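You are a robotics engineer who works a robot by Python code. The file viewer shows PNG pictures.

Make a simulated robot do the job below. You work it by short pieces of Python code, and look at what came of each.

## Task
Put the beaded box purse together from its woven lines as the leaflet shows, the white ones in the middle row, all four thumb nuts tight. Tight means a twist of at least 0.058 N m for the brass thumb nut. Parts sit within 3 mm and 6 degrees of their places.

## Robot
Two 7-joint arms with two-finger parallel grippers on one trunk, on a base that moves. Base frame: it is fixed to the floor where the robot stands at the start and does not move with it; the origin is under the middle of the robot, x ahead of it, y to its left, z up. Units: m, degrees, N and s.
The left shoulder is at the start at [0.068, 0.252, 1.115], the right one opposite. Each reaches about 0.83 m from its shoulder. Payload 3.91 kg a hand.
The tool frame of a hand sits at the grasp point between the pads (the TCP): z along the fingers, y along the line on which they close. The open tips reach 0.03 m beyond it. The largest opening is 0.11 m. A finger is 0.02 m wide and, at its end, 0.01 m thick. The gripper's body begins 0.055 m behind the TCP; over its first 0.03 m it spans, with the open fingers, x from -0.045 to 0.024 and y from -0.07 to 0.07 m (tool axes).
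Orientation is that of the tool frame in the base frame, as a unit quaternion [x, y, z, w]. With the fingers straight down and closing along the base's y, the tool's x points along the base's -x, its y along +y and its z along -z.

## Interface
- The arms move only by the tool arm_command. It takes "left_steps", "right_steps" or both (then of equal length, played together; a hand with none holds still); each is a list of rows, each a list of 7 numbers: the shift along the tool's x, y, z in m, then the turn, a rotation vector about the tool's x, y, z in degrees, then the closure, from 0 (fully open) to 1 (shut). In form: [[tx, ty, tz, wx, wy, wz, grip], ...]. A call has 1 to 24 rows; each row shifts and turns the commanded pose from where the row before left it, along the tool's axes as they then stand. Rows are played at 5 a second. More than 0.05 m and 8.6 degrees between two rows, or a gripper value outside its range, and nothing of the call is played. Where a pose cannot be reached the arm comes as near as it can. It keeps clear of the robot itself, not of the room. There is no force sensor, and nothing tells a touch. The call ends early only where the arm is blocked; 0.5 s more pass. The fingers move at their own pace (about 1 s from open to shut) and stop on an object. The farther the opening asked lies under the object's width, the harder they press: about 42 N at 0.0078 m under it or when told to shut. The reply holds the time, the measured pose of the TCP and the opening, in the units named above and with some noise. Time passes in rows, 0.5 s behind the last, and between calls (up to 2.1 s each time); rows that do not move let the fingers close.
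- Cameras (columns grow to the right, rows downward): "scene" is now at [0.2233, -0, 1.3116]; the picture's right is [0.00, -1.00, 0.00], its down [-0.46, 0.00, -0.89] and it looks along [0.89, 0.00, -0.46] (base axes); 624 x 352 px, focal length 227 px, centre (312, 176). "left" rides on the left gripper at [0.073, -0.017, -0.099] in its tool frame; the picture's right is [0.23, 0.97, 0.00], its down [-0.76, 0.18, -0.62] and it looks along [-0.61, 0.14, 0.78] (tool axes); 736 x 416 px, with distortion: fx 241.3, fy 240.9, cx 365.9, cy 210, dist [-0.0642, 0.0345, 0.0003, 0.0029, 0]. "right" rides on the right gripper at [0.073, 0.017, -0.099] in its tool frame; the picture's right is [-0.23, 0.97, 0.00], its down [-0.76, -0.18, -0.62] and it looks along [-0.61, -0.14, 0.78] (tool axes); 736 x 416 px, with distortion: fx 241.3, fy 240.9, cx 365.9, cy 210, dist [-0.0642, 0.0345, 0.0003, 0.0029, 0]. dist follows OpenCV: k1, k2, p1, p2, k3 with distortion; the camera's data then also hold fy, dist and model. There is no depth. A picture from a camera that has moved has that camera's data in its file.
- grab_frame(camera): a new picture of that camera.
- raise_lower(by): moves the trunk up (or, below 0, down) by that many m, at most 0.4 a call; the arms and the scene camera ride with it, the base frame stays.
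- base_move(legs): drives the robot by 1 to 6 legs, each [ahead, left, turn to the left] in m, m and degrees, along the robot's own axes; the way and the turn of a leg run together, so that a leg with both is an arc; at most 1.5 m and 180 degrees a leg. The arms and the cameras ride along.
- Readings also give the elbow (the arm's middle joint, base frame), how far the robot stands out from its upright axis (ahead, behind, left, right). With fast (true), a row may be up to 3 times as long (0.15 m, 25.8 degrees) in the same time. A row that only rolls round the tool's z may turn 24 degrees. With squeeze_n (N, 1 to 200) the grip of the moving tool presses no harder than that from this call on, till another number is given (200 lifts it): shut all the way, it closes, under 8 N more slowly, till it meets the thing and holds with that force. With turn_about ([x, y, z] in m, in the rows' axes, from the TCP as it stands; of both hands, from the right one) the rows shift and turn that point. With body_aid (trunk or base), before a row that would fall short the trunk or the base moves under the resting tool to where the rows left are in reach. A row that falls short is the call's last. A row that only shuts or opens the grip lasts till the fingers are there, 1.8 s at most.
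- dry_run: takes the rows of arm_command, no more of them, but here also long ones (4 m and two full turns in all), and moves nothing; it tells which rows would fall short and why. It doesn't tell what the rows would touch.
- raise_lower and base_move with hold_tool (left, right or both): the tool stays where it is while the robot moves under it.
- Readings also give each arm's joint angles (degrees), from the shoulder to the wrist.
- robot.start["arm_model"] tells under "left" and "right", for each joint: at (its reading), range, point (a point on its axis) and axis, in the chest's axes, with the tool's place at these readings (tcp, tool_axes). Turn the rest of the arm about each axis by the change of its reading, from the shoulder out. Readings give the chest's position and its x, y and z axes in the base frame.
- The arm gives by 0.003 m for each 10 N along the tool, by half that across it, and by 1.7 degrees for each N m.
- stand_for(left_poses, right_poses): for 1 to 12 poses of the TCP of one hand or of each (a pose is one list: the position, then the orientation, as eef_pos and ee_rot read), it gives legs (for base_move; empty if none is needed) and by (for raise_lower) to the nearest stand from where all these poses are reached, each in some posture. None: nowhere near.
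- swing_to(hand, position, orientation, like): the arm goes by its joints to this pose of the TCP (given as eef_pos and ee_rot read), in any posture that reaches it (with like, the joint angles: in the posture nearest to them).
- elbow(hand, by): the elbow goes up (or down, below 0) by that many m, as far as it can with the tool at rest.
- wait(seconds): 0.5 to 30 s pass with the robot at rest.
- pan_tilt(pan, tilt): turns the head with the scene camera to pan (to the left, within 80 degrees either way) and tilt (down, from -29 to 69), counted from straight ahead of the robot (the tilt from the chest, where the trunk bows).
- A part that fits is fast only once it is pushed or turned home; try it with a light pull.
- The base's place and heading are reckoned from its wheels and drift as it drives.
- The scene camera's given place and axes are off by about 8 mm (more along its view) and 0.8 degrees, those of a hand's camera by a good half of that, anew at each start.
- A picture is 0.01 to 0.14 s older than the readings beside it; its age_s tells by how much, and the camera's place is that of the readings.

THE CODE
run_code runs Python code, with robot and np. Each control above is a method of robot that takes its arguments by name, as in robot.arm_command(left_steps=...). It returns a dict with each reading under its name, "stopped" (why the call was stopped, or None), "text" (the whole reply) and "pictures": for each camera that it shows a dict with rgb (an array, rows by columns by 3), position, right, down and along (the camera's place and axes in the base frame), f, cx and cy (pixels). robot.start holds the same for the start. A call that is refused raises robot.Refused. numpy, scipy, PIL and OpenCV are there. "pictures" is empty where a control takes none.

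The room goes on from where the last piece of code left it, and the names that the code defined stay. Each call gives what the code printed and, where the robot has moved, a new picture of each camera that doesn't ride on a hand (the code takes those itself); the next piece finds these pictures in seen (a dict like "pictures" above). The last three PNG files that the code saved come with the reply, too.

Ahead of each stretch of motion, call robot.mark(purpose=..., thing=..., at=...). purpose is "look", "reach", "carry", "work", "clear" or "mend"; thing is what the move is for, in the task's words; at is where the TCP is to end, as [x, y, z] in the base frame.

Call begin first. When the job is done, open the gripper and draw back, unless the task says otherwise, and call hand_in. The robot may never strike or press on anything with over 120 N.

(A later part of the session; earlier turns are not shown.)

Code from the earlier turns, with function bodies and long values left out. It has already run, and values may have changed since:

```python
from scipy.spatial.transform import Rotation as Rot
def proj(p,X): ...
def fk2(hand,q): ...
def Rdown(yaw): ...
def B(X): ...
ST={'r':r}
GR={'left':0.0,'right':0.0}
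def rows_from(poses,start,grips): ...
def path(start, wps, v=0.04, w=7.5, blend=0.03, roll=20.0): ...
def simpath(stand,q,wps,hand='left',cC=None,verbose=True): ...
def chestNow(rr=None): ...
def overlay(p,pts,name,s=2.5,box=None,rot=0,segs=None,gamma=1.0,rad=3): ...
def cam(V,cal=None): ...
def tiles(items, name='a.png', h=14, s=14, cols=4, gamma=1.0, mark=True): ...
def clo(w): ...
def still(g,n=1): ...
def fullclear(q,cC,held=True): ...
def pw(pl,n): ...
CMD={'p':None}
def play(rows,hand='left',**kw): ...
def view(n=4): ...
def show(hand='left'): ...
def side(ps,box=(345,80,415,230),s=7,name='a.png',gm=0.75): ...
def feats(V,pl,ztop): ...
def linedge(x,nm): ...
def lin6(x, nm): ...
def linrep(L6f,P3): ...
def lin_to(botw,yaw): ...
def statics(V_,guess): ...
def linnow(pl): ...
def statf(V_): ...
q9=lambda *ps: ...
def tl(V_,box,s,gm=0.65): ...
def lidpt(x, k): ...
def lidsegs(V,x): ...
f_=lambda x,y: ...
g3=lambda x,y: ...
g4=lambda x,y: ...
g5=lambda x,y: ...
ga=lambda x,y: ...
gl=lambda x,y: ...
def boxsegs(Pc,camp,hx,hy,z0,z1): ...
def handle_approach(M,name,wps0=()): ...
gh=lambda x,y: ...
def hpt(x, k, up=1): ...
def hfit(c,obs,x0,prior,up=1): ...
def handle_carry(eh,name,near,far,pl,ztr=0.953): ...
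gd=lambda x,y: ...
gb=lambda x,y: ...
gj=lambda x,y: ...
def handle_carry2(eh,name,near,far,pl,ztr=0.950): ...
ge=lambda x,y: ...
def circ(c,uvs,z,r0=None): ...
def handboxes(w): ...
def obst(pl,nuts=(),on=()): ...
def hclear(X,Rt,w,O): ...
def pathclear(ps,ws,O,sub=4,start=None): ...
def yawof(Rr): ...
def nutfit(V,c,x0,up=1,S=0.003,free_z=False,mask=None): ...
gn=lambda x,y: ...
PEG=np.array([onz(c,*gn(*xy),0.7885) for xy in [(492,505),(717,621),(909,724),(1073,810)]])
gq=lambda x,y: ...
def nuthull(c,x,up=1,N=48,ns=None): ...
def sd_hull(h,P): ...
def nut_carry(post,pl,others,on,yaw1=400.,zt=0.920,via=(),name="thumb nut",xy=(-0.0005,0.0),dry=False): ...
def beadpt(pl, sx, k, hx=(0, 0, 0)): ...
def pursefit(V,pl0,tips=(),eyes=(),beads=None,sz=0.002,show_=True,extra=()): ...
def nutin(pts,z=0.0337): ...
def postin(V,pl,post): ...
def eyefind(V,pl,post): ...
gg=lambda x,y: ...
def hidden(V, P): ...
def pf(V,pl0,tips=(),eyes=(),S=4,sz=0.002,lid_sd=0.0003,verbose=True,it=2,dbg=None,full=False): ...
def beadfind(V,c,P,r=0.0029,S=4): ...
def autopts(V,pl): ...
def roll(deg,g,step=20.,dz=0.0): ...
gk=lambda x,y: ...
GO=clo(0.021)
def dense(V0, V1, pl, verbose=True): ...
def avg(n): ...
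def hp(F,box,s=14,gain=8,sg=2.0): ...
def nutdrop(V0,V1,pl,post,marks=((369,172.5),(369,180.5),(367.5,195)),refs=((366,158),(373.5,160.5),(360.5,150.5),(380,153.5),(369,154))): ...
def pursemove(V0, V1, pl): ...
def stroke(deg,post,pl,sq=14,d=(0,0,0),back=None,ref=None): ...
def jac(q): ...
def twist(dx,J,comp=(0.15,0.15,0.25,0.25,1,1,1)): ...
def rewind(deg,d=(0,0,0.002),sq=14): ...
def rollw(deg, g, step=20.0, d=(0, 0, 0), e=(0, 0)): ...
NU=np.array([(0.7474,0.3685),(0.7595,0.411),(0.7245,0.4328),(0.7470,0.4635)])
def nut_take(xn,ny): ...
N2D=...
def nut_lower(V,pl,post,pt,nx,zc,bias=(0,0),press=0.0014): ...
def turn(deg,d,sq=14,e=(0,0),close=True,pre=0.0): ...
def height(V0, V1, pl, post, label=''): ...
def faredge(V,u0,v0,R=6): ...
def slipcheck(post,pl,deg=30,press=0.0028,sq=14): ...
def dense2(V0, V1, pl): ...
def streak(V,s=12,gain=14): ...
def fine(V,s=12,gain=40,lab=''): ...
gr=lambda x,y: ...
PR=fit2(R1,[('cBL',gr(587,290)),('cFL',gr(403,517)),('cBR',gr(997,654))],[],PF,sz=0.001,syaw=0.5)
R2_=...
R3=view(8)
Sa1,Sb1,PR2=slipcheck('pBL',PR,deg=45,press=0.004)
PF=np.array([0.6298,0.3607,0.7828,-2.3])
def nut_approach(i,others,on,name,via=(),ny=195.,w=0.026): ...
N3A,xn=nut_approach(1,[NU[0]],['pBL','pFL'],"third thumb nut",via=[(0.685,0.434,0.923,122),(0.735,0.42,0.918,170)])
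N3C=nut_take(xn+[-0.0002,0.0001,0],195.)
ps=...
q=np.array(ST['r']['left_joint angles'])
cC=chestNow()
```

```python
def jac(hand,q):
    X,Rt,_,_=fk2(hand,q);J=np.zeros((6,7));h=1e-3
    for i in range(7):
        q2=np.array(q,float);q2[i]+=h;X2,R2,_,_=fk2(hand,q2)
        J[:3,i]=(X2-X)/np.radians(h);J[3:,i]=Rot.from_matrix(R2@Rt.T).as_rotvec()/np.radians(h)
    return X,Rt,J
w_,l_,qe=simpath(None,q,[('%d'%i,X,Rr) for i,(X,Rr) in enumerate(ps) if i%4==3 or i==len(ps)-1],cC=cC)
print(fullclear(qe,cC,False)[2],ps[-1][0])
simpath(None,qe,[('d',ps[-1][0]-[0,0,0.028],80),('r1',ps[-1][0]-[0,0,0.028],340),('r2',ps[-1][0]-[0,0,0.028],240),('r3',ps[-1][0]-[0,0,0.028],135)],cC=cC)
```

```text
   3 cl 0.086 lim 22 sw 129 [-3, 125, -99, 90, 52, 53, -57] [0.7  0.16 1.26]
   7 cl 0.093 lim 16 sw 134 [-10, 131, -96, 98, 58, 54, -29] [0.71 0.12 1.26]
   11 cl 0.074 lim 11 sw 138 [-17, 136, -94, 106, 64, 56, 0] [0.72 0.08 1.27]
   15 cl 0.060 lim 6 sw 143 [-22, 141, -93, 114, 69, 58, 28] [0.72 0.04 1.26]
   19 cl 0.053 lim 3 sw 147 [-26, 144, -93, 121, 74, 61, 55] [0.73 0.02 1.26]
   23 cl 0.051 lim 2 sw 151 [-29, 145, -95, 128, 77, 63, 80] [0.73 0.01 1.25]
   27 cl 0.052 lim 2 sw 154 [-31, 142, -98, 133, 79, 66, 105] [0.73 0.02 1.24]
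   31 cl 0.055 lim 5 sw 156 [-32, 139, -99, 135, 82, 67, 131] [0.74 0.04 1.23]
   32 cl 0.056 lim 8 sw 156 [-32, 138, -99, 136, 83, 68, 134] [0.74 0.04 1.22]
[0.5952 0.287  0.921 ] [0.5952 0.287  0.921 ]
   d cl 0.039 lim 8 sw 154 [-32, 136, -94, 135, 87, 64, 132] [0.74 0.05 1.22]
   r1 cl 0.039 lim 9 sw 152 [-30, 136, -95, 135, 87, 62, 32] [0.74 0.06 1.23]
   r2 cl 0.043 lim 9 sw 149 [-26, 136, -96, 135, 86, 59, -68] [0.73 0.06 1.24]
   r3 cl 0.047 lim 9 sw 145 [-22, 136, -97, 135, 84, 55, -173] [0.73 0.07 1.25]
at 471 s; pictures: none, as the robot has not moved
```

```python
N3D=nut_carry('pFR',PF,[NU[0]],['pBL','pFL'],yaw1=455.,zt=0.921,via=[(0.75,0.36,0.912),(0.715,0.30,0.922),(0.66,0.277,0.927)],name="third thumb nut",xy=(0.0,0.0004))
P3=pf(N3D,PF,S=5,dbg='a.png');pt=postin(N3D,P3,'pFR')
tiles([(N3D,proj(cam(N3D),pw(P3,'pFR'))[0],'pFR'),(N3D,(368,181),'nut'),(N3C,(368,181),'at pick'),(N2D,(368,181),'second nut')],'b.png',h=19,s=10,cols=4,gamma=0.8)
```

```text
34 rows, least clearance (19, 'o3')
t 475.4 cmd [0.7127 0.3024 0.9217] 324.41 | read-cmd mm [-1.2 -3.   1.2] deg [-0.02 -0.23 -0.08] w 0.0143 q [-25, 142, -93, 117, 72, 60, 45] clear 0.056 0.060
t 479.0 cmd [0.5952 0.2871 0.921 ] 95.00 | read-cmd mm [-3.3 -1.9  1.4] deg [ 0.16  0.04 -0.27] w 0.0143 q [-34, 138, -98, 136, 83, 68, 148] clear 0.057 0.048
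purse [ 0.6292  0.3602  0.7833 -2.0814] sd [0.34 0.67 0.78 0.37] n 10 med res 0.33 out 0 extras [ 0.1 -0.1  0.   0.2 -0.   0.3  1.5  0.6  0. ]
post tip in tool frame [ 0.63  0.8  54.15]
at 479 s; pictures: scene, a.png, b.png
```

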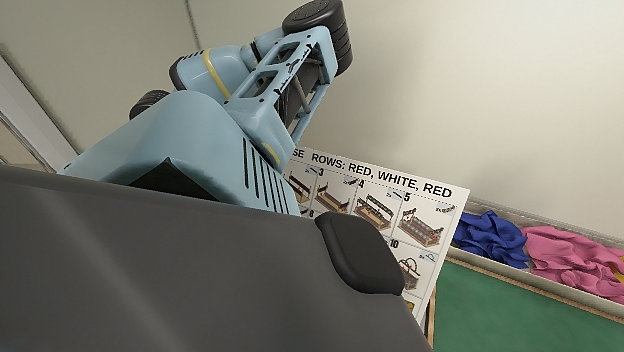

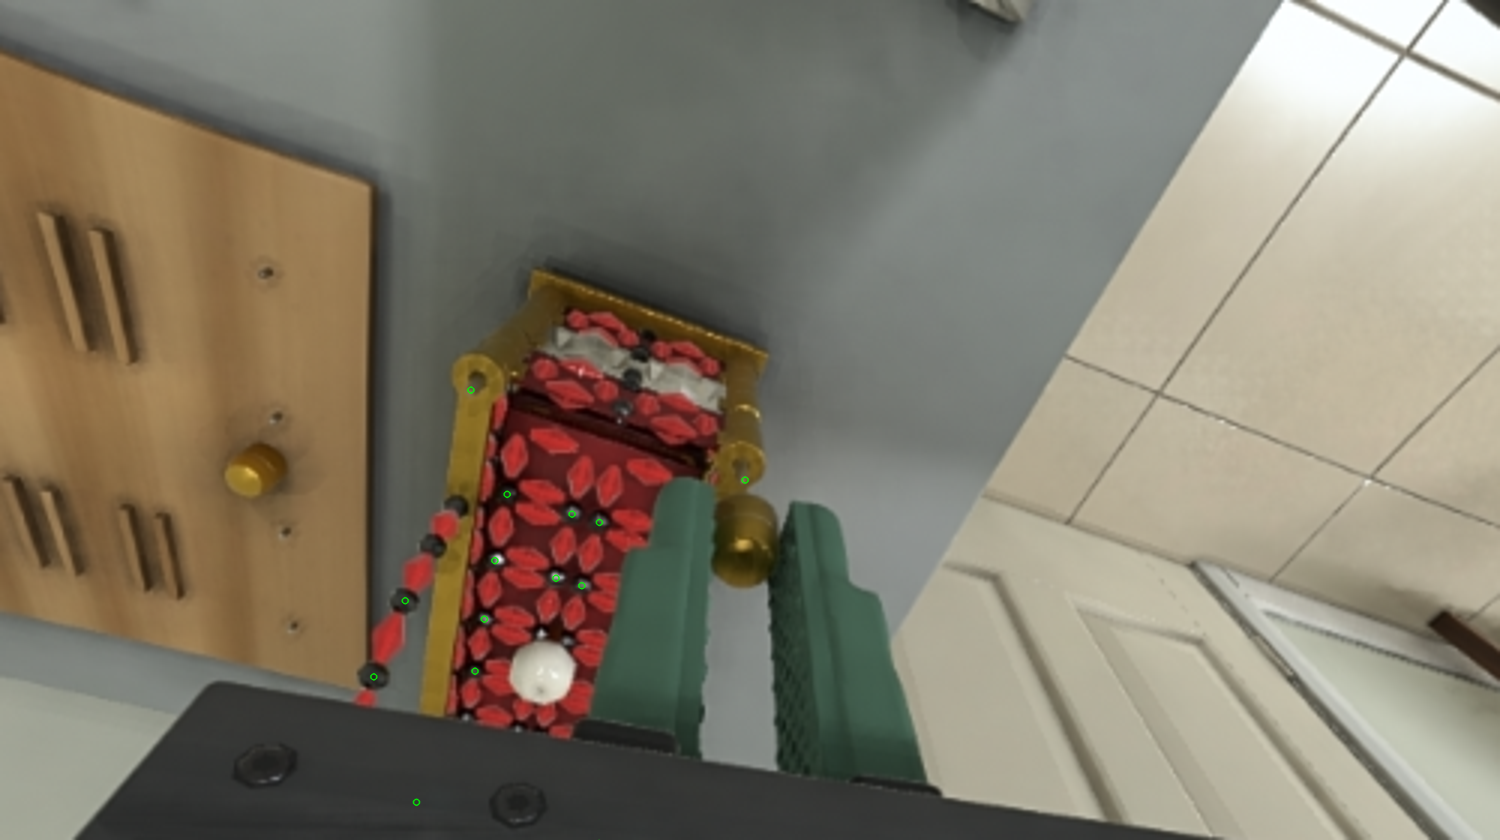

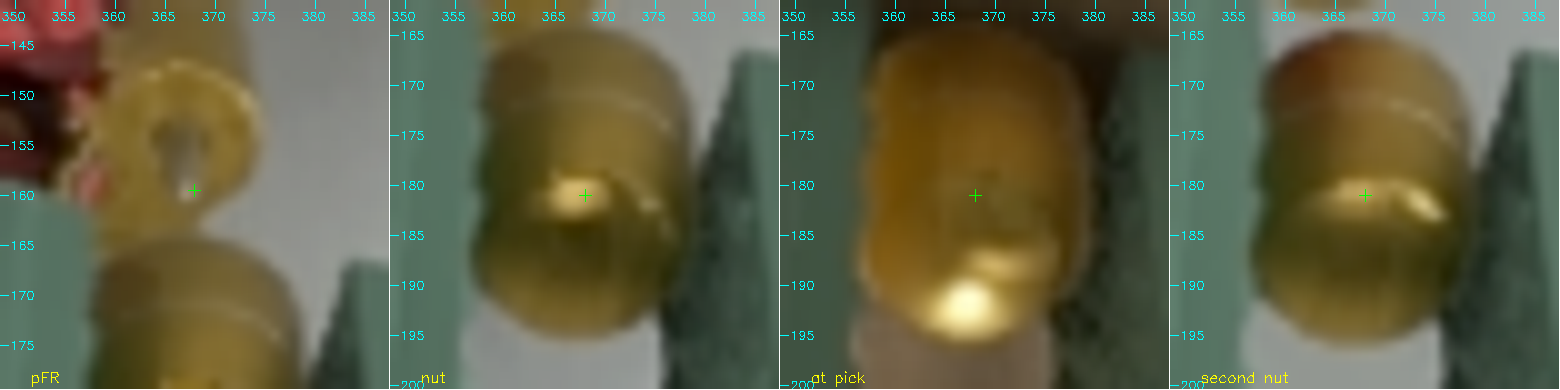

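```python
c=cam(N3D)
tiles([(N3D,proj(c,pw(P3,n_))[0],n_) for n_ in ['pBR','cBR','cFR']],'b.png',h=12,s=14,cols=3,gamma=0.8)
```

```text
at 479 s; pictures: b.png
```

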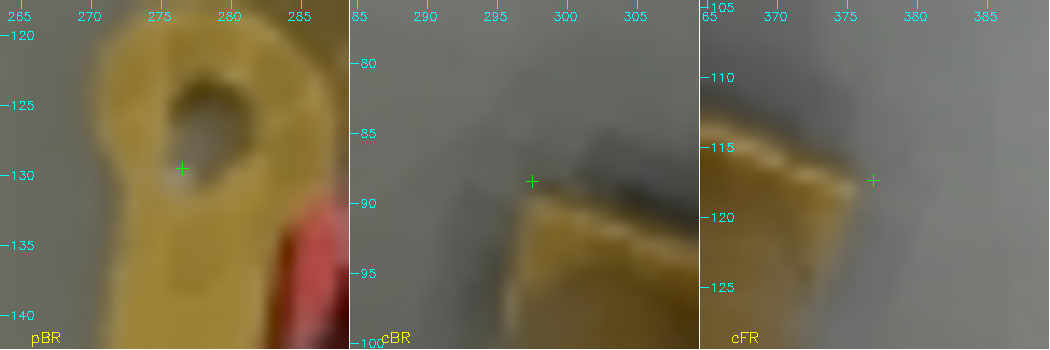

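```python
P3m=pf(N3D,P3,tips=[('pFR',(367.1,159.7)),('pBR',(276.3,130.3)),('cBR',(297.3,89.6)),('cFR',(375.7,117.9))],eyes=[('pFR',(366.4,154.8))],S=3);ptm=postin(N3D,P3m,'pFR')
bias=(ptm-pt)[:2];print('bias',(ptm-pt)*1e3)
N3E,P3E=nut_lower(N3D,P3,'pFR',pt,(0.0,0.0003),0.0275-(ptm-pt)[2],bias=bias,press=0.0016)
```

```text
purse [ 0.6293  0.3612  0.7821 -1.8961] sd [0.24 0.25 0.43 0.18] n 10 med res 0.39 out 0 extras [ 0.1 -0.1  0.1  0.4 -0.1  0.3  1.5  0.5 -0.1]
post tip in tool frame [-0.27  0.32 55.4 ]
bias [-0.8985 -0.4828  1.245 ]
purse [ 0.6287  0.3611  0.7836 -2.0449] sd [0.36 0.74 0.82 0.42] n 8 med res 0.37 out 0 extras [ 0.2 -0.1  0.2  0.2  0.   0.3  1.5  0.6 -0. ]
post tip in tool frame [-0.09  1.17 36.91]
left to correct [-0.99  0.39]
t 481.6 cmd [0.5948 0.288  0.8918] 95.00 | read-cmd mm [-1.5 -2.9  3.4] deg [ 0.41  0.03 -0.59] w 0.0143 q [-33, 136, -93, 136, 88, 64, 146] clear 0.041 0.036
purse [ 0.6286  0.3611  0.781  -2.1197] sd [0.36 0.76 0.8  0.42] n 8 med res 0.28 out 0 extras [ 0.1 -0.3  0.   0.2  0.   0.3  1.5  0.8  0.1]
post tip in tool frame [ 0.59  1.03 27.34]
hand short by mm 2.7
marks moved [[0.12, 0.25], [0.25, 0.25], [0.12, 0.12]]
at 482 s; pictures: scene, a.png
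```

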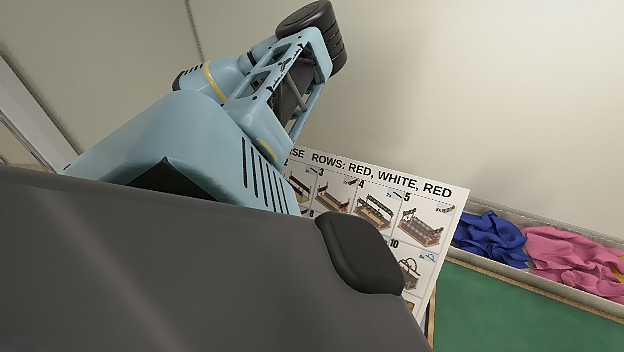

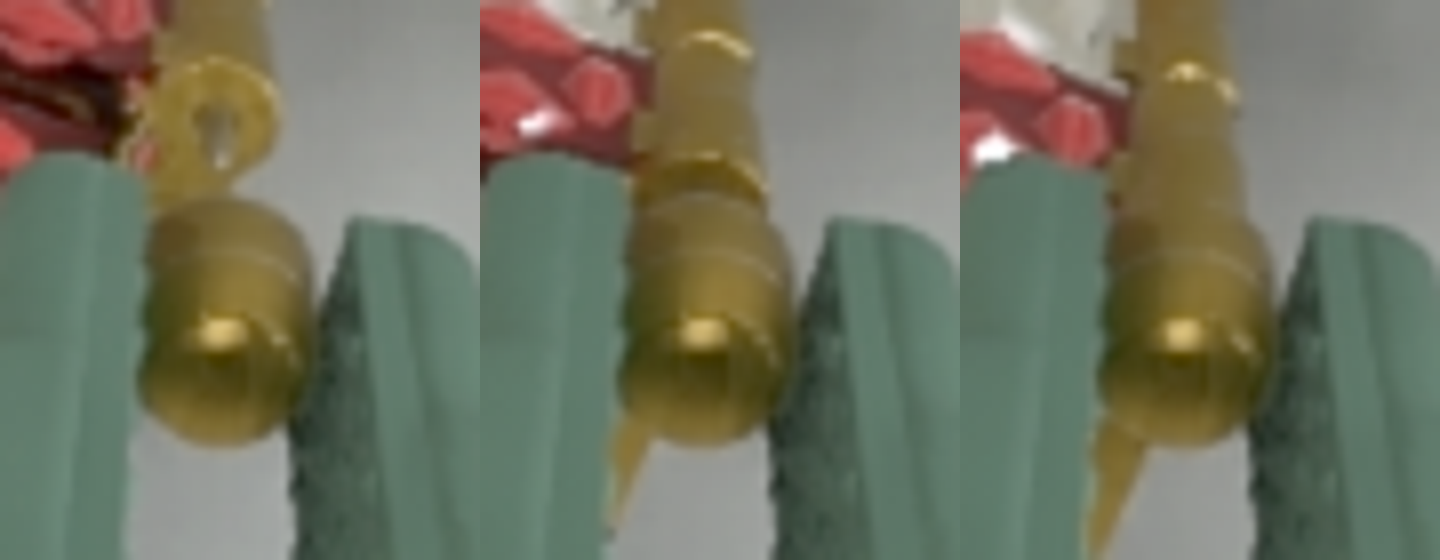

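```python
robot.mark(purpose="work",thing="third thumb nut, turned tight",at=list(B(CMD['p'][0])))
C1=turn(310,(0,0,0.0005),close=False)
P3F=pf(C1[1],P3E,S=5,dbg='a.png');postin(C1[1],P3F,'pFR');dense(C1[1],C1[2],P3F)
print([np.round(faredge(v,367,197),1) for v in C1])
side(list(C1),box=(340,140,400,210),s=8,name='b.png',gm=0.7)
```

```text
t 485.3 cmd [0.5948 0.288  0.8923] 145.00 | read-cmd mm [-3.  -2.3  0.9] deg [ 0.11 -0.01 -0.67] w 0.0142 q [-26, 136, -96, 136, 86, 59, -164] clear 0.049 0.049
t 485.8 cmd [0.5948 0.288  0.8923] 145.00 | read-cmd mm [-2.  -3.  -0.4] deg [ 0.01  0.11 -0.26] w 0.0212 q [-26, 136, -95, 136, 86, 59, -164] clear 0.048 0.050
purse [ 0.6284  0.3607  0.7838 -2.441 ] sd [0.28 0.39 0.25 0.24] n 20 med res 1.26 out 3 extras [ 0.2 -0.6  0.4  0.2  0.   0.3  1.5  1.1 -0.1]
post tip in tool frame [-0.84  1.66 25.04]
all hand moved mm [ 1.11  0.57 -1.1 ] deg [-0.016 -0.014  0.288] sd yaw 0.009 n 123 med px 0.06
purse hand moved mm [ 1.13  0.57 -1.03] deg [-0.039  0.013  0.285] sd yaw 0.011 n 118 med px 0.06
[array([366.8, 195.8]), array([367. , 198.2]), array([368.6, 200.5])]
at 486 s; pictures: scene, a.png, b.png
```

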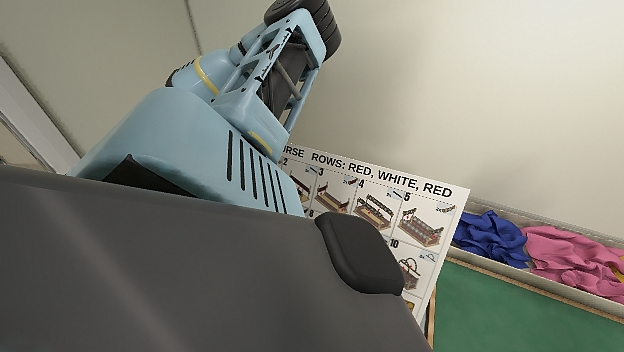

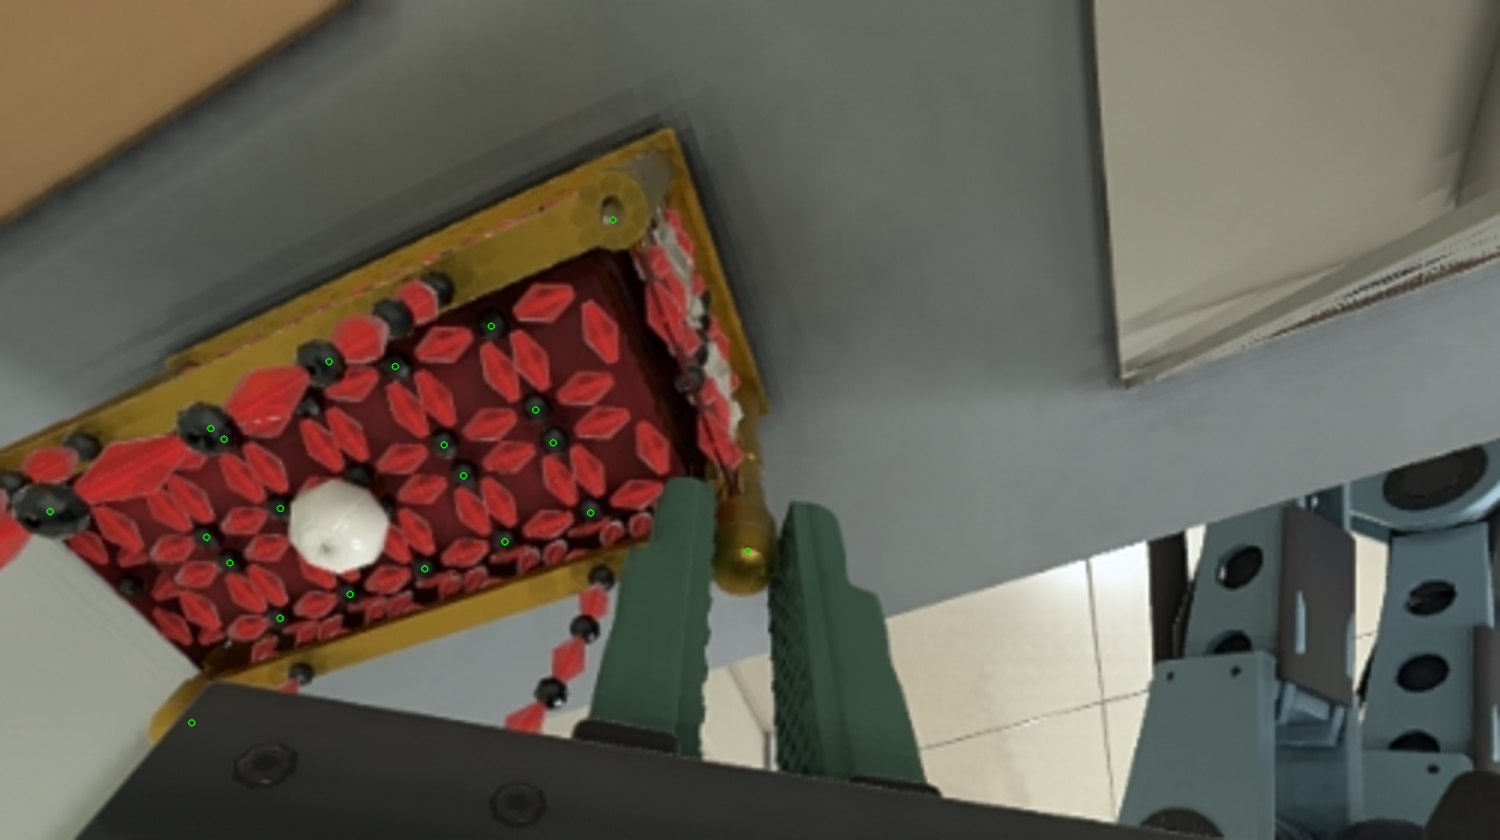

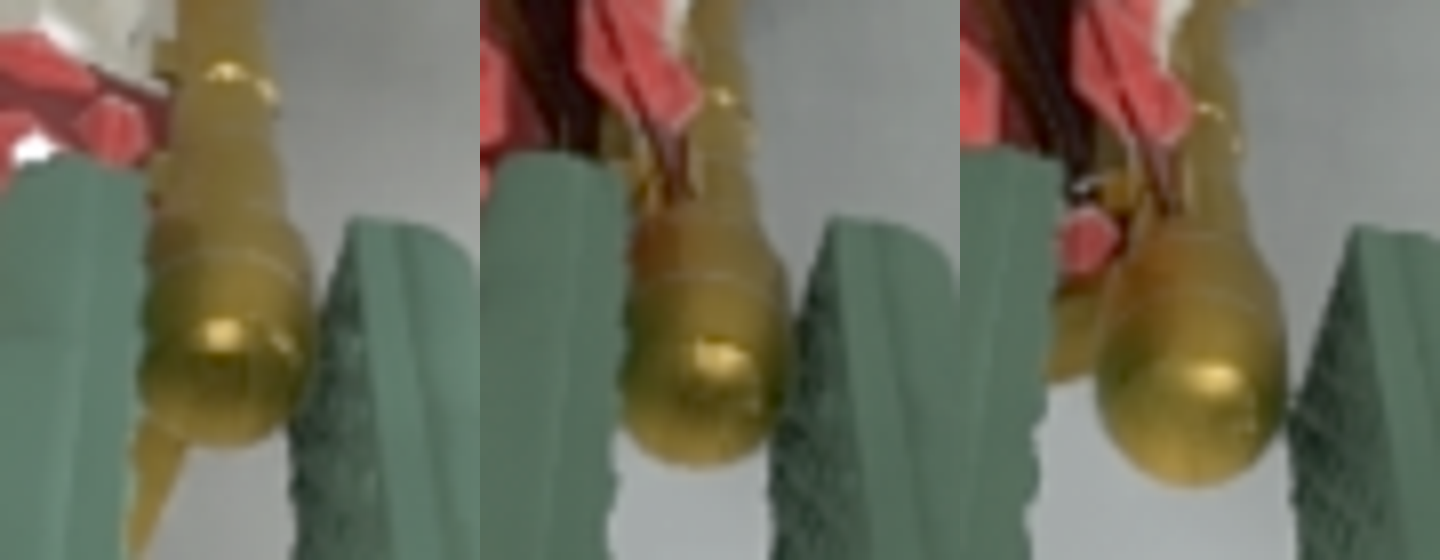

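```python
import inspect
from PIL import Image
V=view(6)
Image.fromarray(V['rgb']).resize((1472,832),Image.LANCZOS).save('a.png')
show()
```

```text
t 485.8 cmd [0.5948 0.288  0.8923] 145.00 | read-cmd mm [-2.  -3.  -0.4] deg [ 0.01  0.11 -0.26] w 0.0212 q [-26, 136, -95, 136, 86, 59, -164] clear 0.048 0.050
at 486 s; pictures: a.png
```

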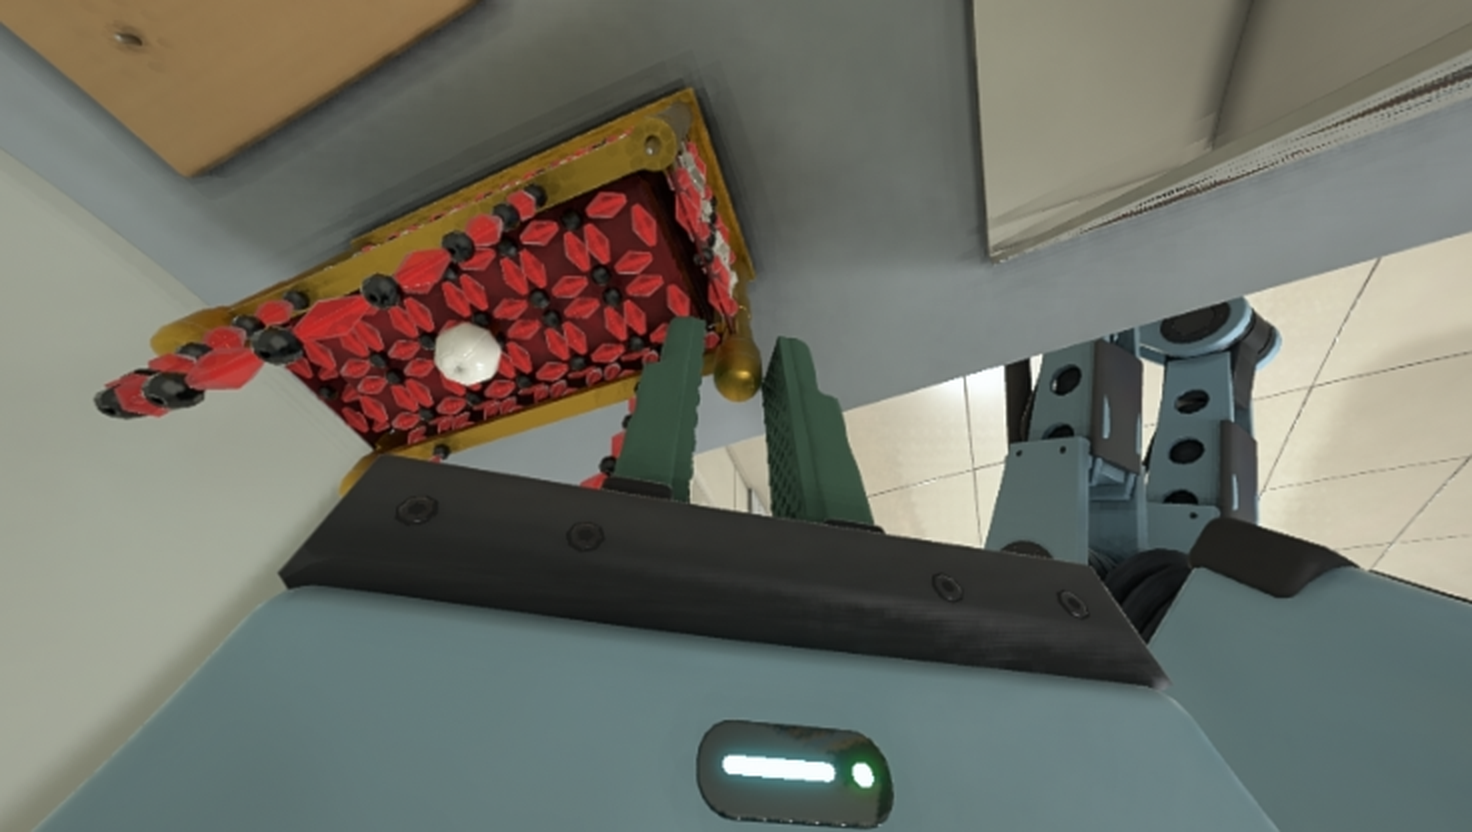

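```python
robot.mark(purpose="work",thing="third thumb nut",at=list(B([0.5948,0.288,0.8945])))
R1=rewind(310,(-0.0005,0,0.003));show()
P3R=pf(R1,P3F,S=5,dbg='b.png');pt=postin(R1,P3R,'pFR');print('edge',np.round(faredge(R1,367,196),2))
side([V,R1],box=(335,145,405,215),s=8,name='a.png',gm=0.7)
```

```text
t 489.1 cmd [0.5943 0.288  0.8953] 95.00 | read-cmd mm [-2.8 -3.2  0.3] deg [-0.04  0.16 -0.17] w 0.0212 q [-34, 136, -94, 136, 87, 65, 146] clear 0.039 0.036
purse [ 0.6281  0.3616  0.7841 -3.1626] sd [0.39 0.77 0.81 0.45] n 8 med res 0.64 out 0 extras [ 0.1 -0.3 -0.1  0.2  0.   0.3  1.6  0.8  0.1]
post tip in tool frame [-0.64  2.33 27.66]
edge [367.63 196.18]
at 489 s; pictures: scene, b.png, a.png
```

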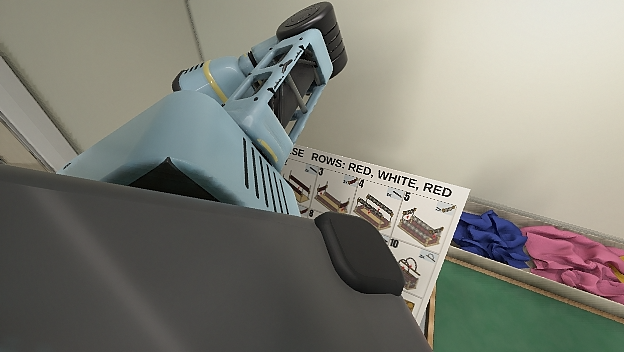

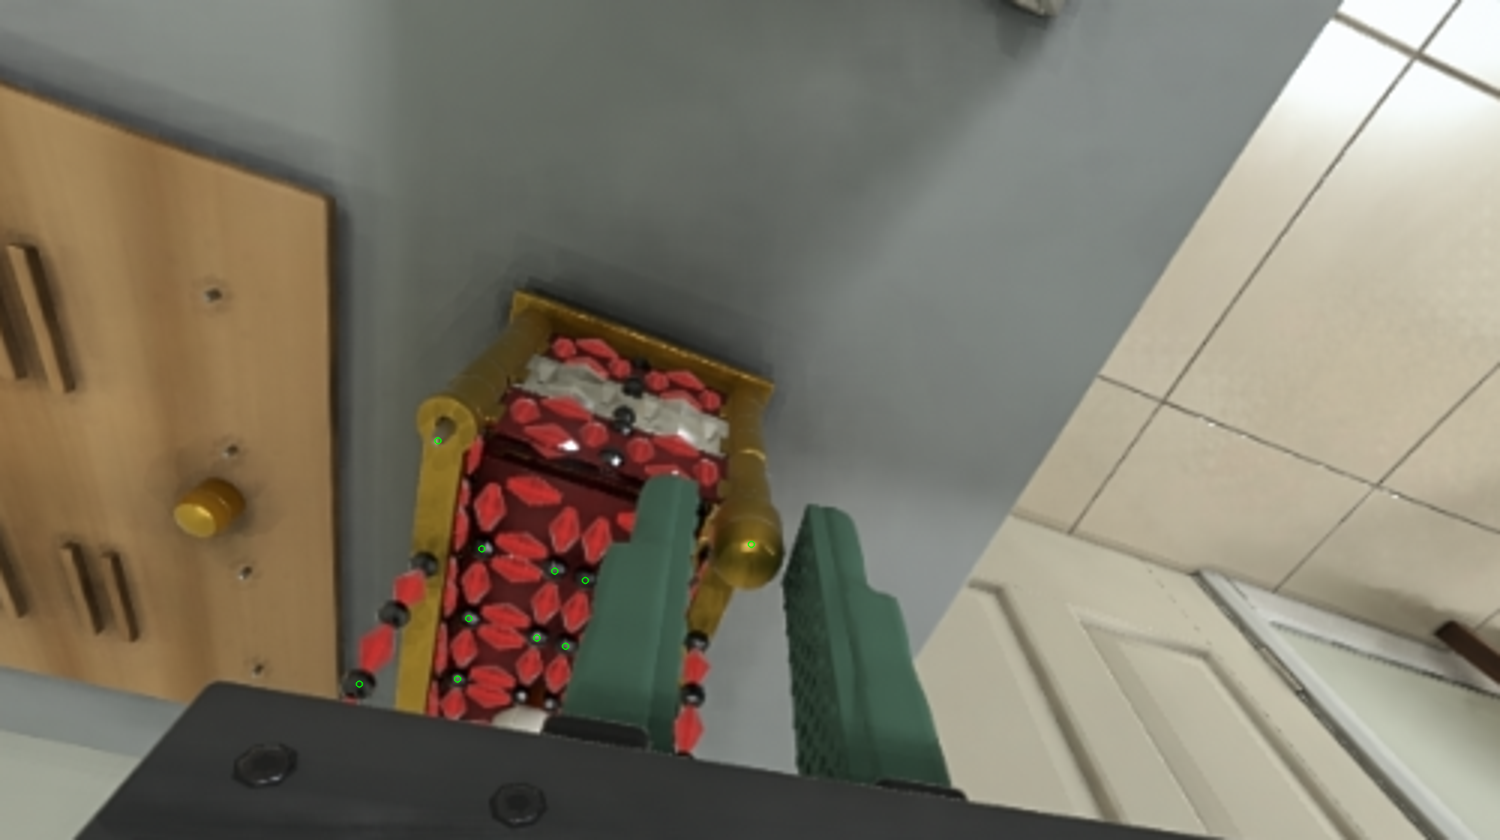

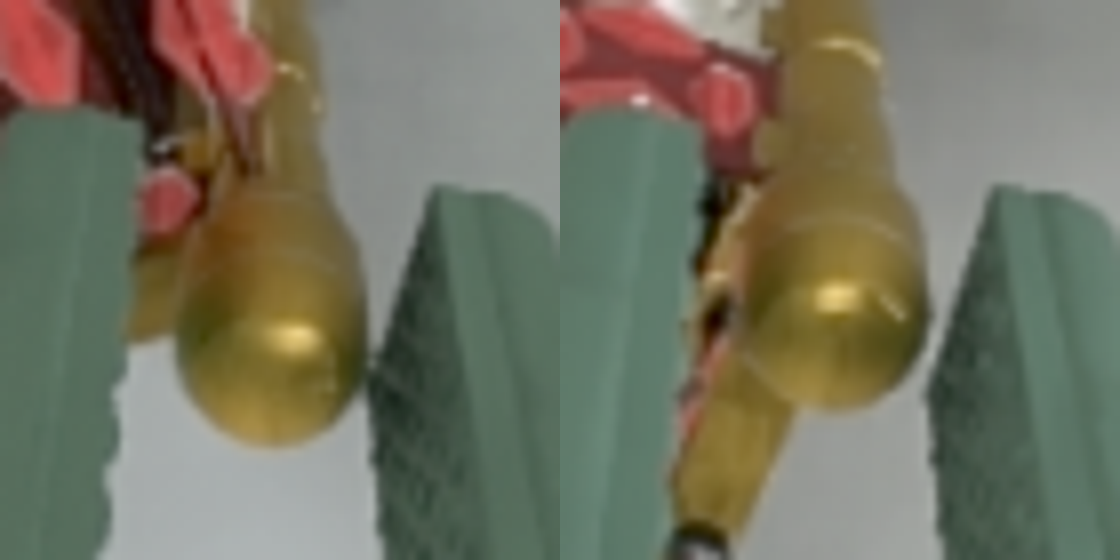

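```python
A2,B2,C2=turn(310,(0,0,-0.0005))
P3F2=pf(C2,P3F,S=5,dbg='b.png');pt=postin(C2,P3F2,'pFR')
print('edges',[np.round(faredge(v,367,197),2) for v in (A2,B2,C2)])
height(C1,C2,P3F,'pFR','stroke 2')
side([A2,B2,C2,C1],box=(335,145,405,215),s=6,name='a.png',gm=0.7)
```

```text
t 493.7 cmd [0.5943 0.288  0.8948] 145.00 | read-cmd mm [-2.3 -2.4 -0.1] deg [ 0.21 -0.24 -0.52] w 0.0136 q [-26, 136, -96, 136, 86, 59, -164] clear 0.050 0.048
t 494.2 cmd [0.5943 0.288  0.8948] 145.00 | read-cmd mm [-2.9 -3.1 -0.1] deg [ 0.22 -0.13 -0.1 ] w 0.021 q [-26, 136, -96, 136, 86, 59, -164] clear 0.050 0.049
purse [ 0.6297  0.3607  0.7844 -2.7037] sd [0.29 0.31 0.27 0.24] n 21 med res 1.02 out 2 extras [ 0.1 -0.3  0.3  0.5 -0.1  1.7  1.2  0.9  0.1]
post tip in tool frame [ 0.33  0.65 26.91]
edges [array([366.26, 195.67]), array([367.14, 195.25]), array([366.09, 193.87])]
Traceback (most recent call last):
  File "code326", line 4, in <module>
    height(C1,C2,P3F,'pFR','stroke 2')
    ~~~~~~^^^^^^^^^^^^^^^^^^^^^^^^^^^^
  File "code303", line 5, in height
    P=pw(pl,post);c0=cam(V0);uv=proj(c0,P+[0,0,0.0088]-V0['tool'][1]@[0.0059,0,0])[0]
                     ~~~^^^^
  File "code40", line 18, in cam
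    def cam(V,cal=None): return camT(cal,V['tool'])
                                         ~^^^^^^^^
TypeError: tuple indices must be integers or slices, not str
at 494 s; pictures: scene, b.png
```

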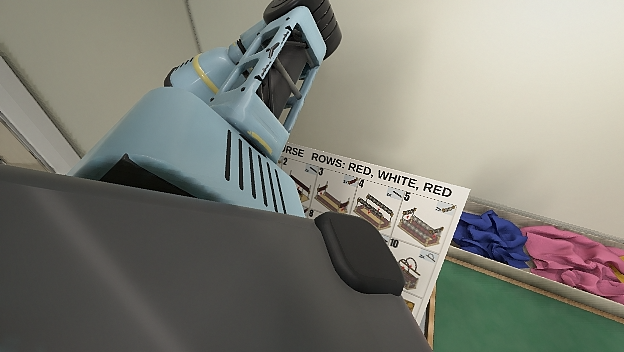

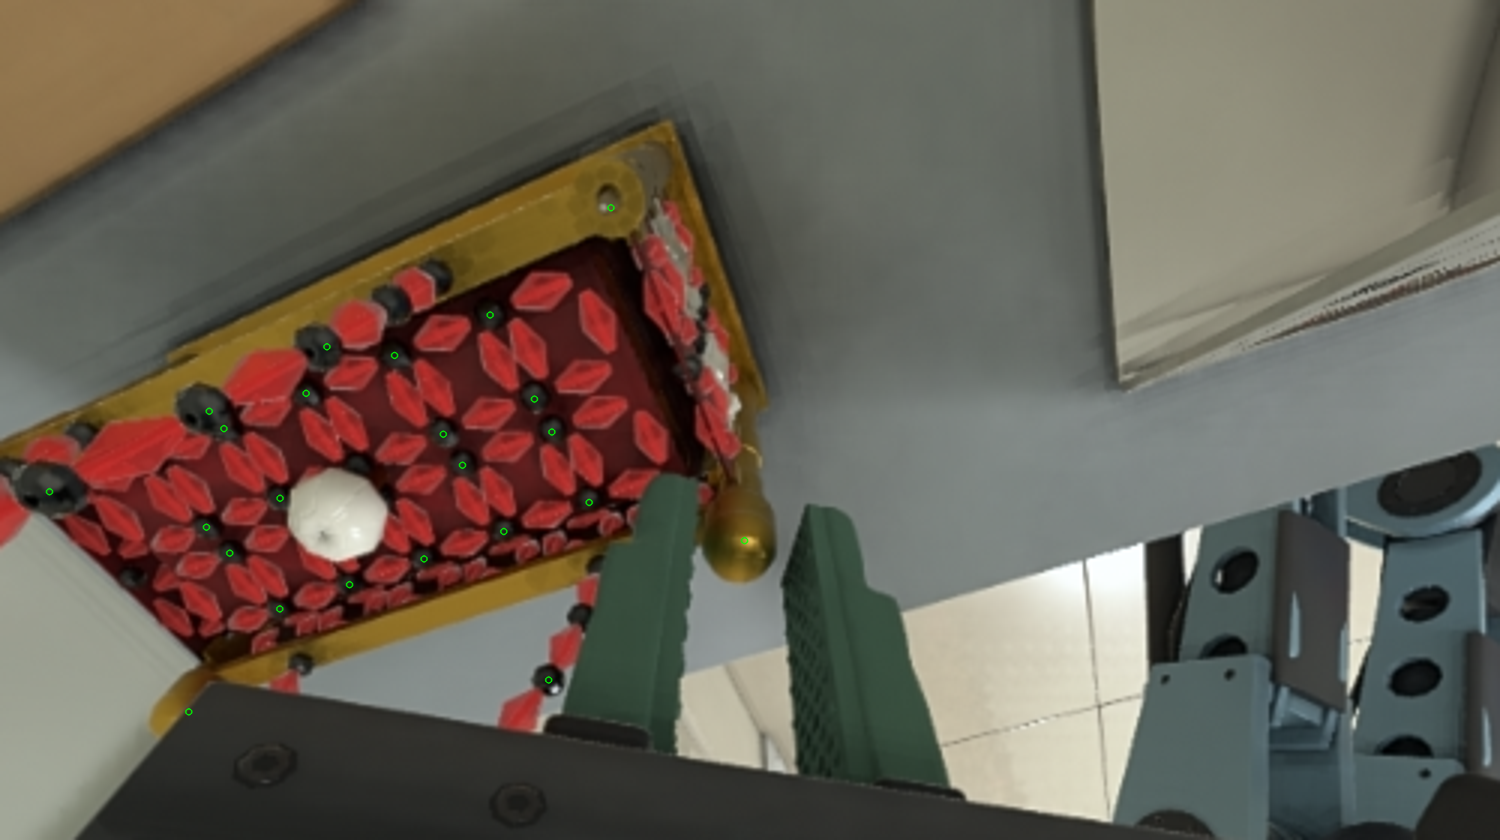

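```python
height(C1[2],C2,P3F,'pFR','stroke 2')
side([A2,B2,C2,C1[2]],box=(335,145,405,215),s=6,name='a.png',gm=0.7)
```

```text
stroke 2 nut height change mm -0.65 du -0.23 edge [368.7 200.5] [366.  193.9] hand [-2.63 -0.45  0.03  0.21 -0.22 -0.44]
at 494 s; pictures: a.png
```

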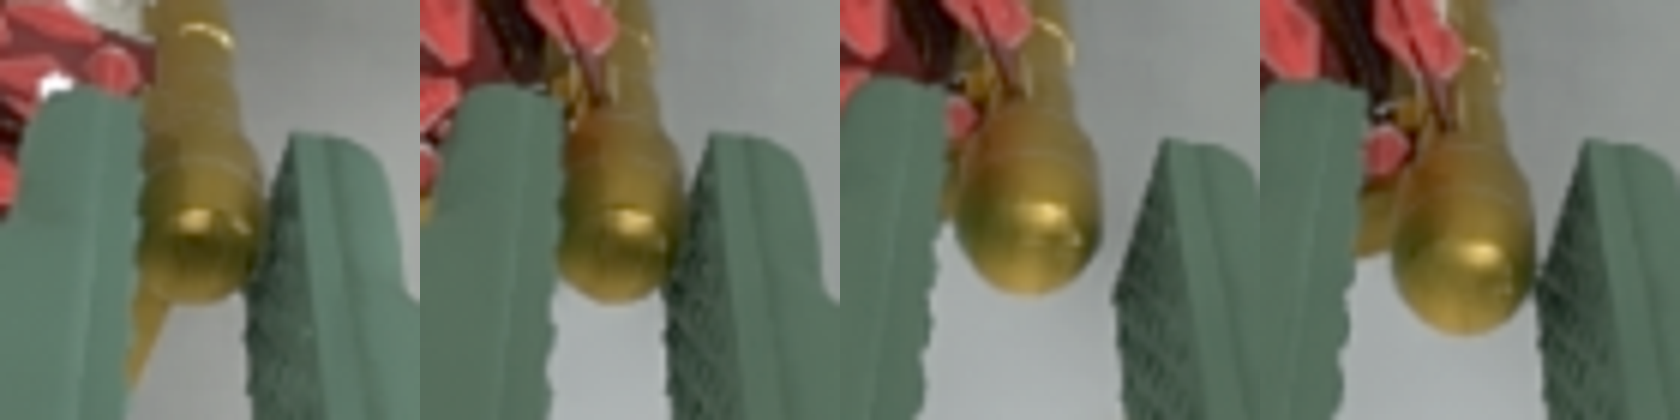

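```python
R2=rewind(310,(0,0,-0.0003));show()
P3R2=pf(R2,P3R,S=5);pt=postin(R2,P3R2,'pFR');e_=faredge(R2,367,195);print('edge',np.round(e_,2))
height(R1,R2,P3R,'pFR','stroke 2 (seen from the start side)')
assert 364<e_[0]<370.5 and 192.5<e_[1]<199
def lastturn(post,pl,deg,chk=45,press=0.0042,dz=-0.0004,sq=14):
    play([[0,0,0,0,0,0,1.0]],squeeze_n=sq);V0_=view(6)
    rows=rollw(deg-chk,1.0,21,(0,0,dz))
    dr=robot.dry_run(left_steps=rollw(deg,1.0,21,(0,0,dz)))
    if 'every row is in reach' not in dr['text']: print(dr['text']);raise RuntimeError('reach')
    play(rows,squeeze_n=sq);show();V1_=view(8)
    Va_,Vb_,pb_=slipcheck(post,pl,chk,press,sq)
    return V0_,V1_,Va_,Vb_,pb_
S3=lastturn('pFR',P3F2,310)
side(S3[:4],box=(335,145,405,215),s=6,name='a.png',gm=0.7)
```

```text
t 497.6 cmd [0.5943 0.288  0.8945] 95.00 | read-cmd mm [-1.6 -3.3  1.8] deg [-0.04  0.16 -0.27] w 0.021 q [-34, 136, -94, 136, 87, 65, 146] clear 0.039 0.036
purse [ 0.6292  0.3611  0.7835 -2.4002] sd [0.38 0.76 0.8  0.45] n 8 med res 0.39 out 0 extras [ 0.  -0.3 -0.1  0.2 -0.   0.3  1.6  0.8  0.2]
post tip in tool frame [ 0.5   0.25 27.49]
edge [365.34 194.19]
stroke 2 (seen from the start side) nut height change mm -0.35 du -0.74 edge [368.4 196.1] [364.9 194.2] hand [-1.96  0.61  0.84 -0.17 -0.07 -0.44]
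t 501.8 cmd [0.5943 0.288  0.8941] 190.00 | read-cmd mm [-1.5 -3.1  1. ] deg [-0.29 -0.22 -0.72] w 0.0139 q [-28, 136, -95, 136, 86, 60, -120] clear 0.049 0.065
t 502.2 cmd [0.5943 0.288  0.8899] 190.00 | read-cmd mm [-2.7 -4.1  5.2] deg [-0.18 -0.18 -0.61] w 0.014 q [-28, 136, -95, 136, 86, 60, -119] clear 0.047 0.063
t 503.6 cmd [0.5943 0.288  0.8899] 145.00 | read-cmd mm [-2.4 -3.5  4. ] deg [-0.01 -0.11 -0.52] w 0.0137 q [-27, 136, -95, 136, 87, 59, -164] clear 0.048 0.049
post tip in tool frame [-0.18  1.38 26.29]
post tip in tool frame [-0.2   1.63 24.89]
hand sank: readings 1.2 mm, pictures 1.4 mm; nut edge in hand [367.5 196.4] [367.1 196.7]
at 504 s; pictures: scene, a.png
```

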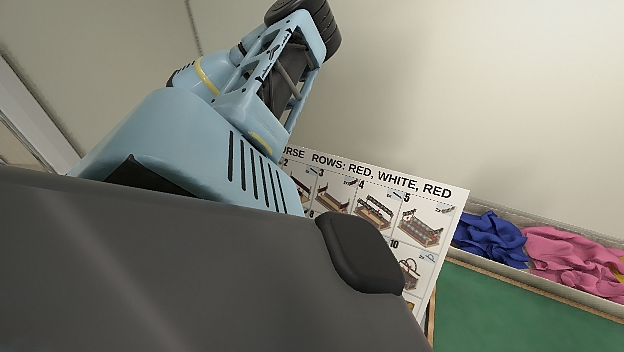

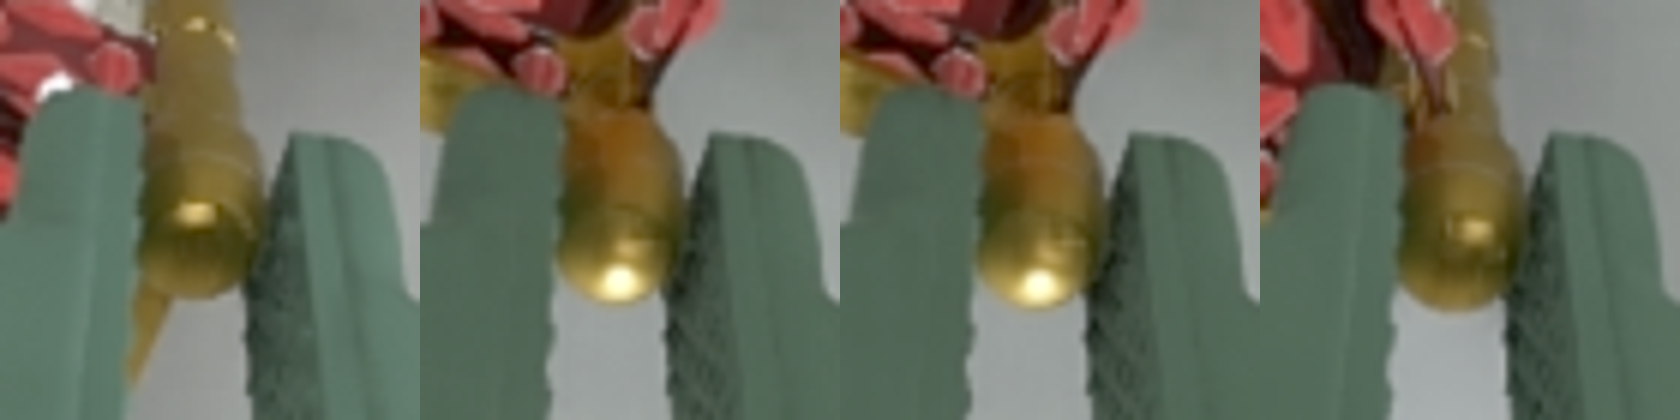

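```python
def isview(x): return isinstance(x,dict) and 'tool' in x and 'rgb' in x and 'tcp' in x
allv=[]
for k,v in list(globals().items()):
    if isview(v): allv.append((k,v))
    elif isinstance(v,(tuple,list)) and len(v)<12:
        for i,x in enumerate(v):
            if isview(x): allv.append((k+'[%d]'%i,x))
seen_=set()
for post in ['pBL','pFL','pFR']:
    P=pw(PF,post);print(post)
    for k,v in allv:
        X,Rt=v['tool']
        if np.linalg.norm(X[:2]-P[:2])<0.008 and X[2]<0.9 and v.get('w',1)<0.024 and id(v) not in seen_:
            seen_.add(id(v))
            try: e=np.round(faredge(v,367,197),1)
            except Exception as ex: e=None
            print('  ',k,X.round(4),'yaw %.0f'%yawof(Rt),'read z %.4f'%v['tcp'][0][2],'w',v['w'],e)
```

```text
pBL
   R2_ [0.6655 0.4345 0.8928] yaw 205 read z 0.8931 w 0.0211 [360.2 200.4]
   Va [0.6628 0.4334 0.892 ] yaw 80 read z 0.8916 w 0.0215 [366.4 198.7]
   Vx [0.6634 0.4332 0.891 ] yaw 150 read z 0.8928 w 0.0209 [366.9 196.9]
   NG [0.6639 0.4321 0.8955] yaw 40 read z 0.8976 w 0.0136 [367.4 197.1]
   NH [0.6639 0.4321 0.894 ] yaw 40 read z 0.8952 w 0.0136 [367.4 197.1]
   NI [0.6639 0.4321 0.892 ] yaw 40 read z 0.8937 w 0.0136 [367.4 197.1]
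   NJ [0.6639 0.4321 0.89  ] yaw 40 read z 0.8936 w 0.0136 [367.3 197.1]
   NK [0.6639 0.4321 0.89  ] yaw 270 read z 0.8934 w 0.0136 [358.7 201.6]
   NL [0.6639 0.4321 0.891 ] yaw 150 read z 0.8922 w 0.0136 [367.6 197.7]
   NM [0.6639 0.4321 0.891 ] yaw 150 read z 0.8925 w 0.0207 [366.2 200.7]
   NN [0.6639 0.4321 0.8922] yaw 40 read z 0.8930 w 0.0207 [368.  197.9]
   NO [0.6628 0.4334 0.892 ] yaw 150 read z 0.8928 w 0.0146 [367.2 198.5]
   NP [0.6628 0.4334 0.892 ] yaw 150 read z 0.8946 w 0.0215 [367.3 197. ]
   NQ [0.6625 0.4322 0.89  ] yaw 150 read z 0.8914 w 0.0139 [367.2 198.8]
   NR [0.6625 0.4322 0.89  ] yaw 150 read z 0.8917 w 0.0204 [365.6 198.7]
   NS0 [0.6628 0.4327 0.8925] yaw 80 read z 0.8937 w 0.0208 [365.7 197.2]
   NT [0.6634 0.4322 0.891 ] yaw 150 read z 0.8938 w 0.0139 [367.  197.5]
   NV [0.6634 0.4322 0.891 ] yaw 150 read z 0.8926 w 0.0209 [365.5 198.9]
   NW [0.6634 0.4332 0.893 ] yaw 220 read z 0.8944 w 0.0209 [376.3 201.4]
   NX [0.6634 0.4332 0.893 ] yaw 220 read z 0.8946 w 0.0142 [375.8 200.9]
   NY_ [0.6634 0.4332 0.8885] yaw 220 read z 0.8946 w 0.0142 [376.  201.2]
   NZ [0.6634 0.4332 0.891 ] yaw 150 read z 0.8930 w 0.0138 [367.8 195.7]
   R3 [0.6652 0.4352 0.8928] yaw 145 read z 0.8941 w 0.0142 [367.1 196.3]
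   Sa1 [0.6652 0.4352 0.8888] yaw 145 read z 0.8936 w 0.0142 [367.2 196.6]
   Sb1 [0.6652 0.4352 0.8888] yaw 100 read z 0.8915 w 0.0145 [366.9 199.1]
pFL
   V_ [0.601  0.4368 0.8906] yaw 135 read z 0.8945 w 0.0142 [367.4 196.1]
   N2E [0.6008 0.4356 0.8915] yaw 85 read z 0.8940 w 0.0146 [367.2 196.2]
   A1[0] [0.6008 0.4356 0.8915] yaw 85 read z 0.8940 w 0.0146 [367.2 196.2]
   A1[1] [0.6008 0.436  0.8897] yaw 140 read z 0.8920 w 0.0138 [366.9 199.8]
   A1[2] [0.6008 0.436  0.8897] yaw 140 read z 0.8914 w 0.0204 [368.3 199. ]
   B0 [0.6008 0.436  0.8927] yaw 85 read z 0.8928 w 0.0208 [367.3 198.2]
   B1 [0.601  0.4364 0.8937] yaw 85 read z 0.8935 w 0.021 [367.7 195.6]
   V3a [0.601  0.4364 0.8937] yaw 85 read z 0.8935 w 0.0142 [367.5 195.5]
   V3b_ [0.601  0.4368 0.8934] yaw 165 read z 0.8936 w 0.0142 [367.5 195.8]
   Sa [0.6013 0.4371 0.8894] yaw 180 read z 0.8951 w 0.0145 [368.  196.5]
   Sb [0.6013 0.4371 0.8894] yaw 135 read z 0.8920 w 0.0145 [367.1 197.7]
   Sc [0.601  0.4368 0.8954] yaw 135 read z 0.8966 w 0.0142 [367.4 196. ]
   Sd [0.601  0.4368 0.8924] yaw 135 read z 0.8945 w 0.0142 [367.4 196.1]
   A3o [0.601  0.4368 0.8924] yaw 135 read z 0.8933 w 0.0212 [366.5 198.3]
   V4a [0.601  0.4364 0.8939] yaw 80 read z 0.8953 w 0.0145 [367.1 196. ]
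   V4b [0.6013 0.4371 0.8936] yaw 180 read z 0.8952 w 0.0145 [368.  196.4]
pFR
   R2 [0.5943 0.288  0.8945] yaw 95 read z 0.8963 w 0.021 [365.4 194.2]
   S3[0] [0.5943 0.288  0.8945] yaw 95 read z 0.8962 w 0.014 [366.2 194.8]
   S3[1] [0.5943 0.288  0.8941] yaw 190 read z 0.8951 w 0.0139 [367.5 195.7]
   S3[2] [0.5943 0.288  0.8899] yaw 190 read z 0.8951 w 0.014 [367.5 196.4]
   S3[3] [0.5943 0.288  0.8899] yaw 145 read z 0.8939 w 0.0137 [367.1 196.7]
   V [0.5948 0.288  0.8923] yaw 145 read z 0.8919 w 0.0212 [368.7 200.6]
   R1 [0.5943 0.288  0.8953] yaw 95 read z 0.8956 w 0.0212 [367.6 196.2]
   A2 [0.5943 0.288  0.8953] yaw 95 read z 0.8956 w 0.0137 [366.3 195.7]
   B2 [0.5943 0.288  0.8948] yaw 145 read z 0.8947 w 0.0136 [367.1 195.3]
   N3E [0.5948 0.288  0.8918] yaw 95 read z 0.8952 w 0.0143 [366.8 195.8]
   C1[0] [0.5948 0.288  0.8918] yaw 95 read z 0.8952 w 0.0143 [366.8 195.8]
   C1[1] [0.5948 0.288  0.8923] yaw 145 read z 0.8932 w 0.0142 [367.  198.2]
   C1[2] [0.5948 0.288  0.8923] yaw 145 read z 0.8919 w 0.0212 [368.6 200.5]
   C2 [0.5943 0.288  0.8948] yaw 145 read z 0.8947 w 0.021 [366.1 193.9]
at 504 s; pictures: none, as the robot has not moved
```

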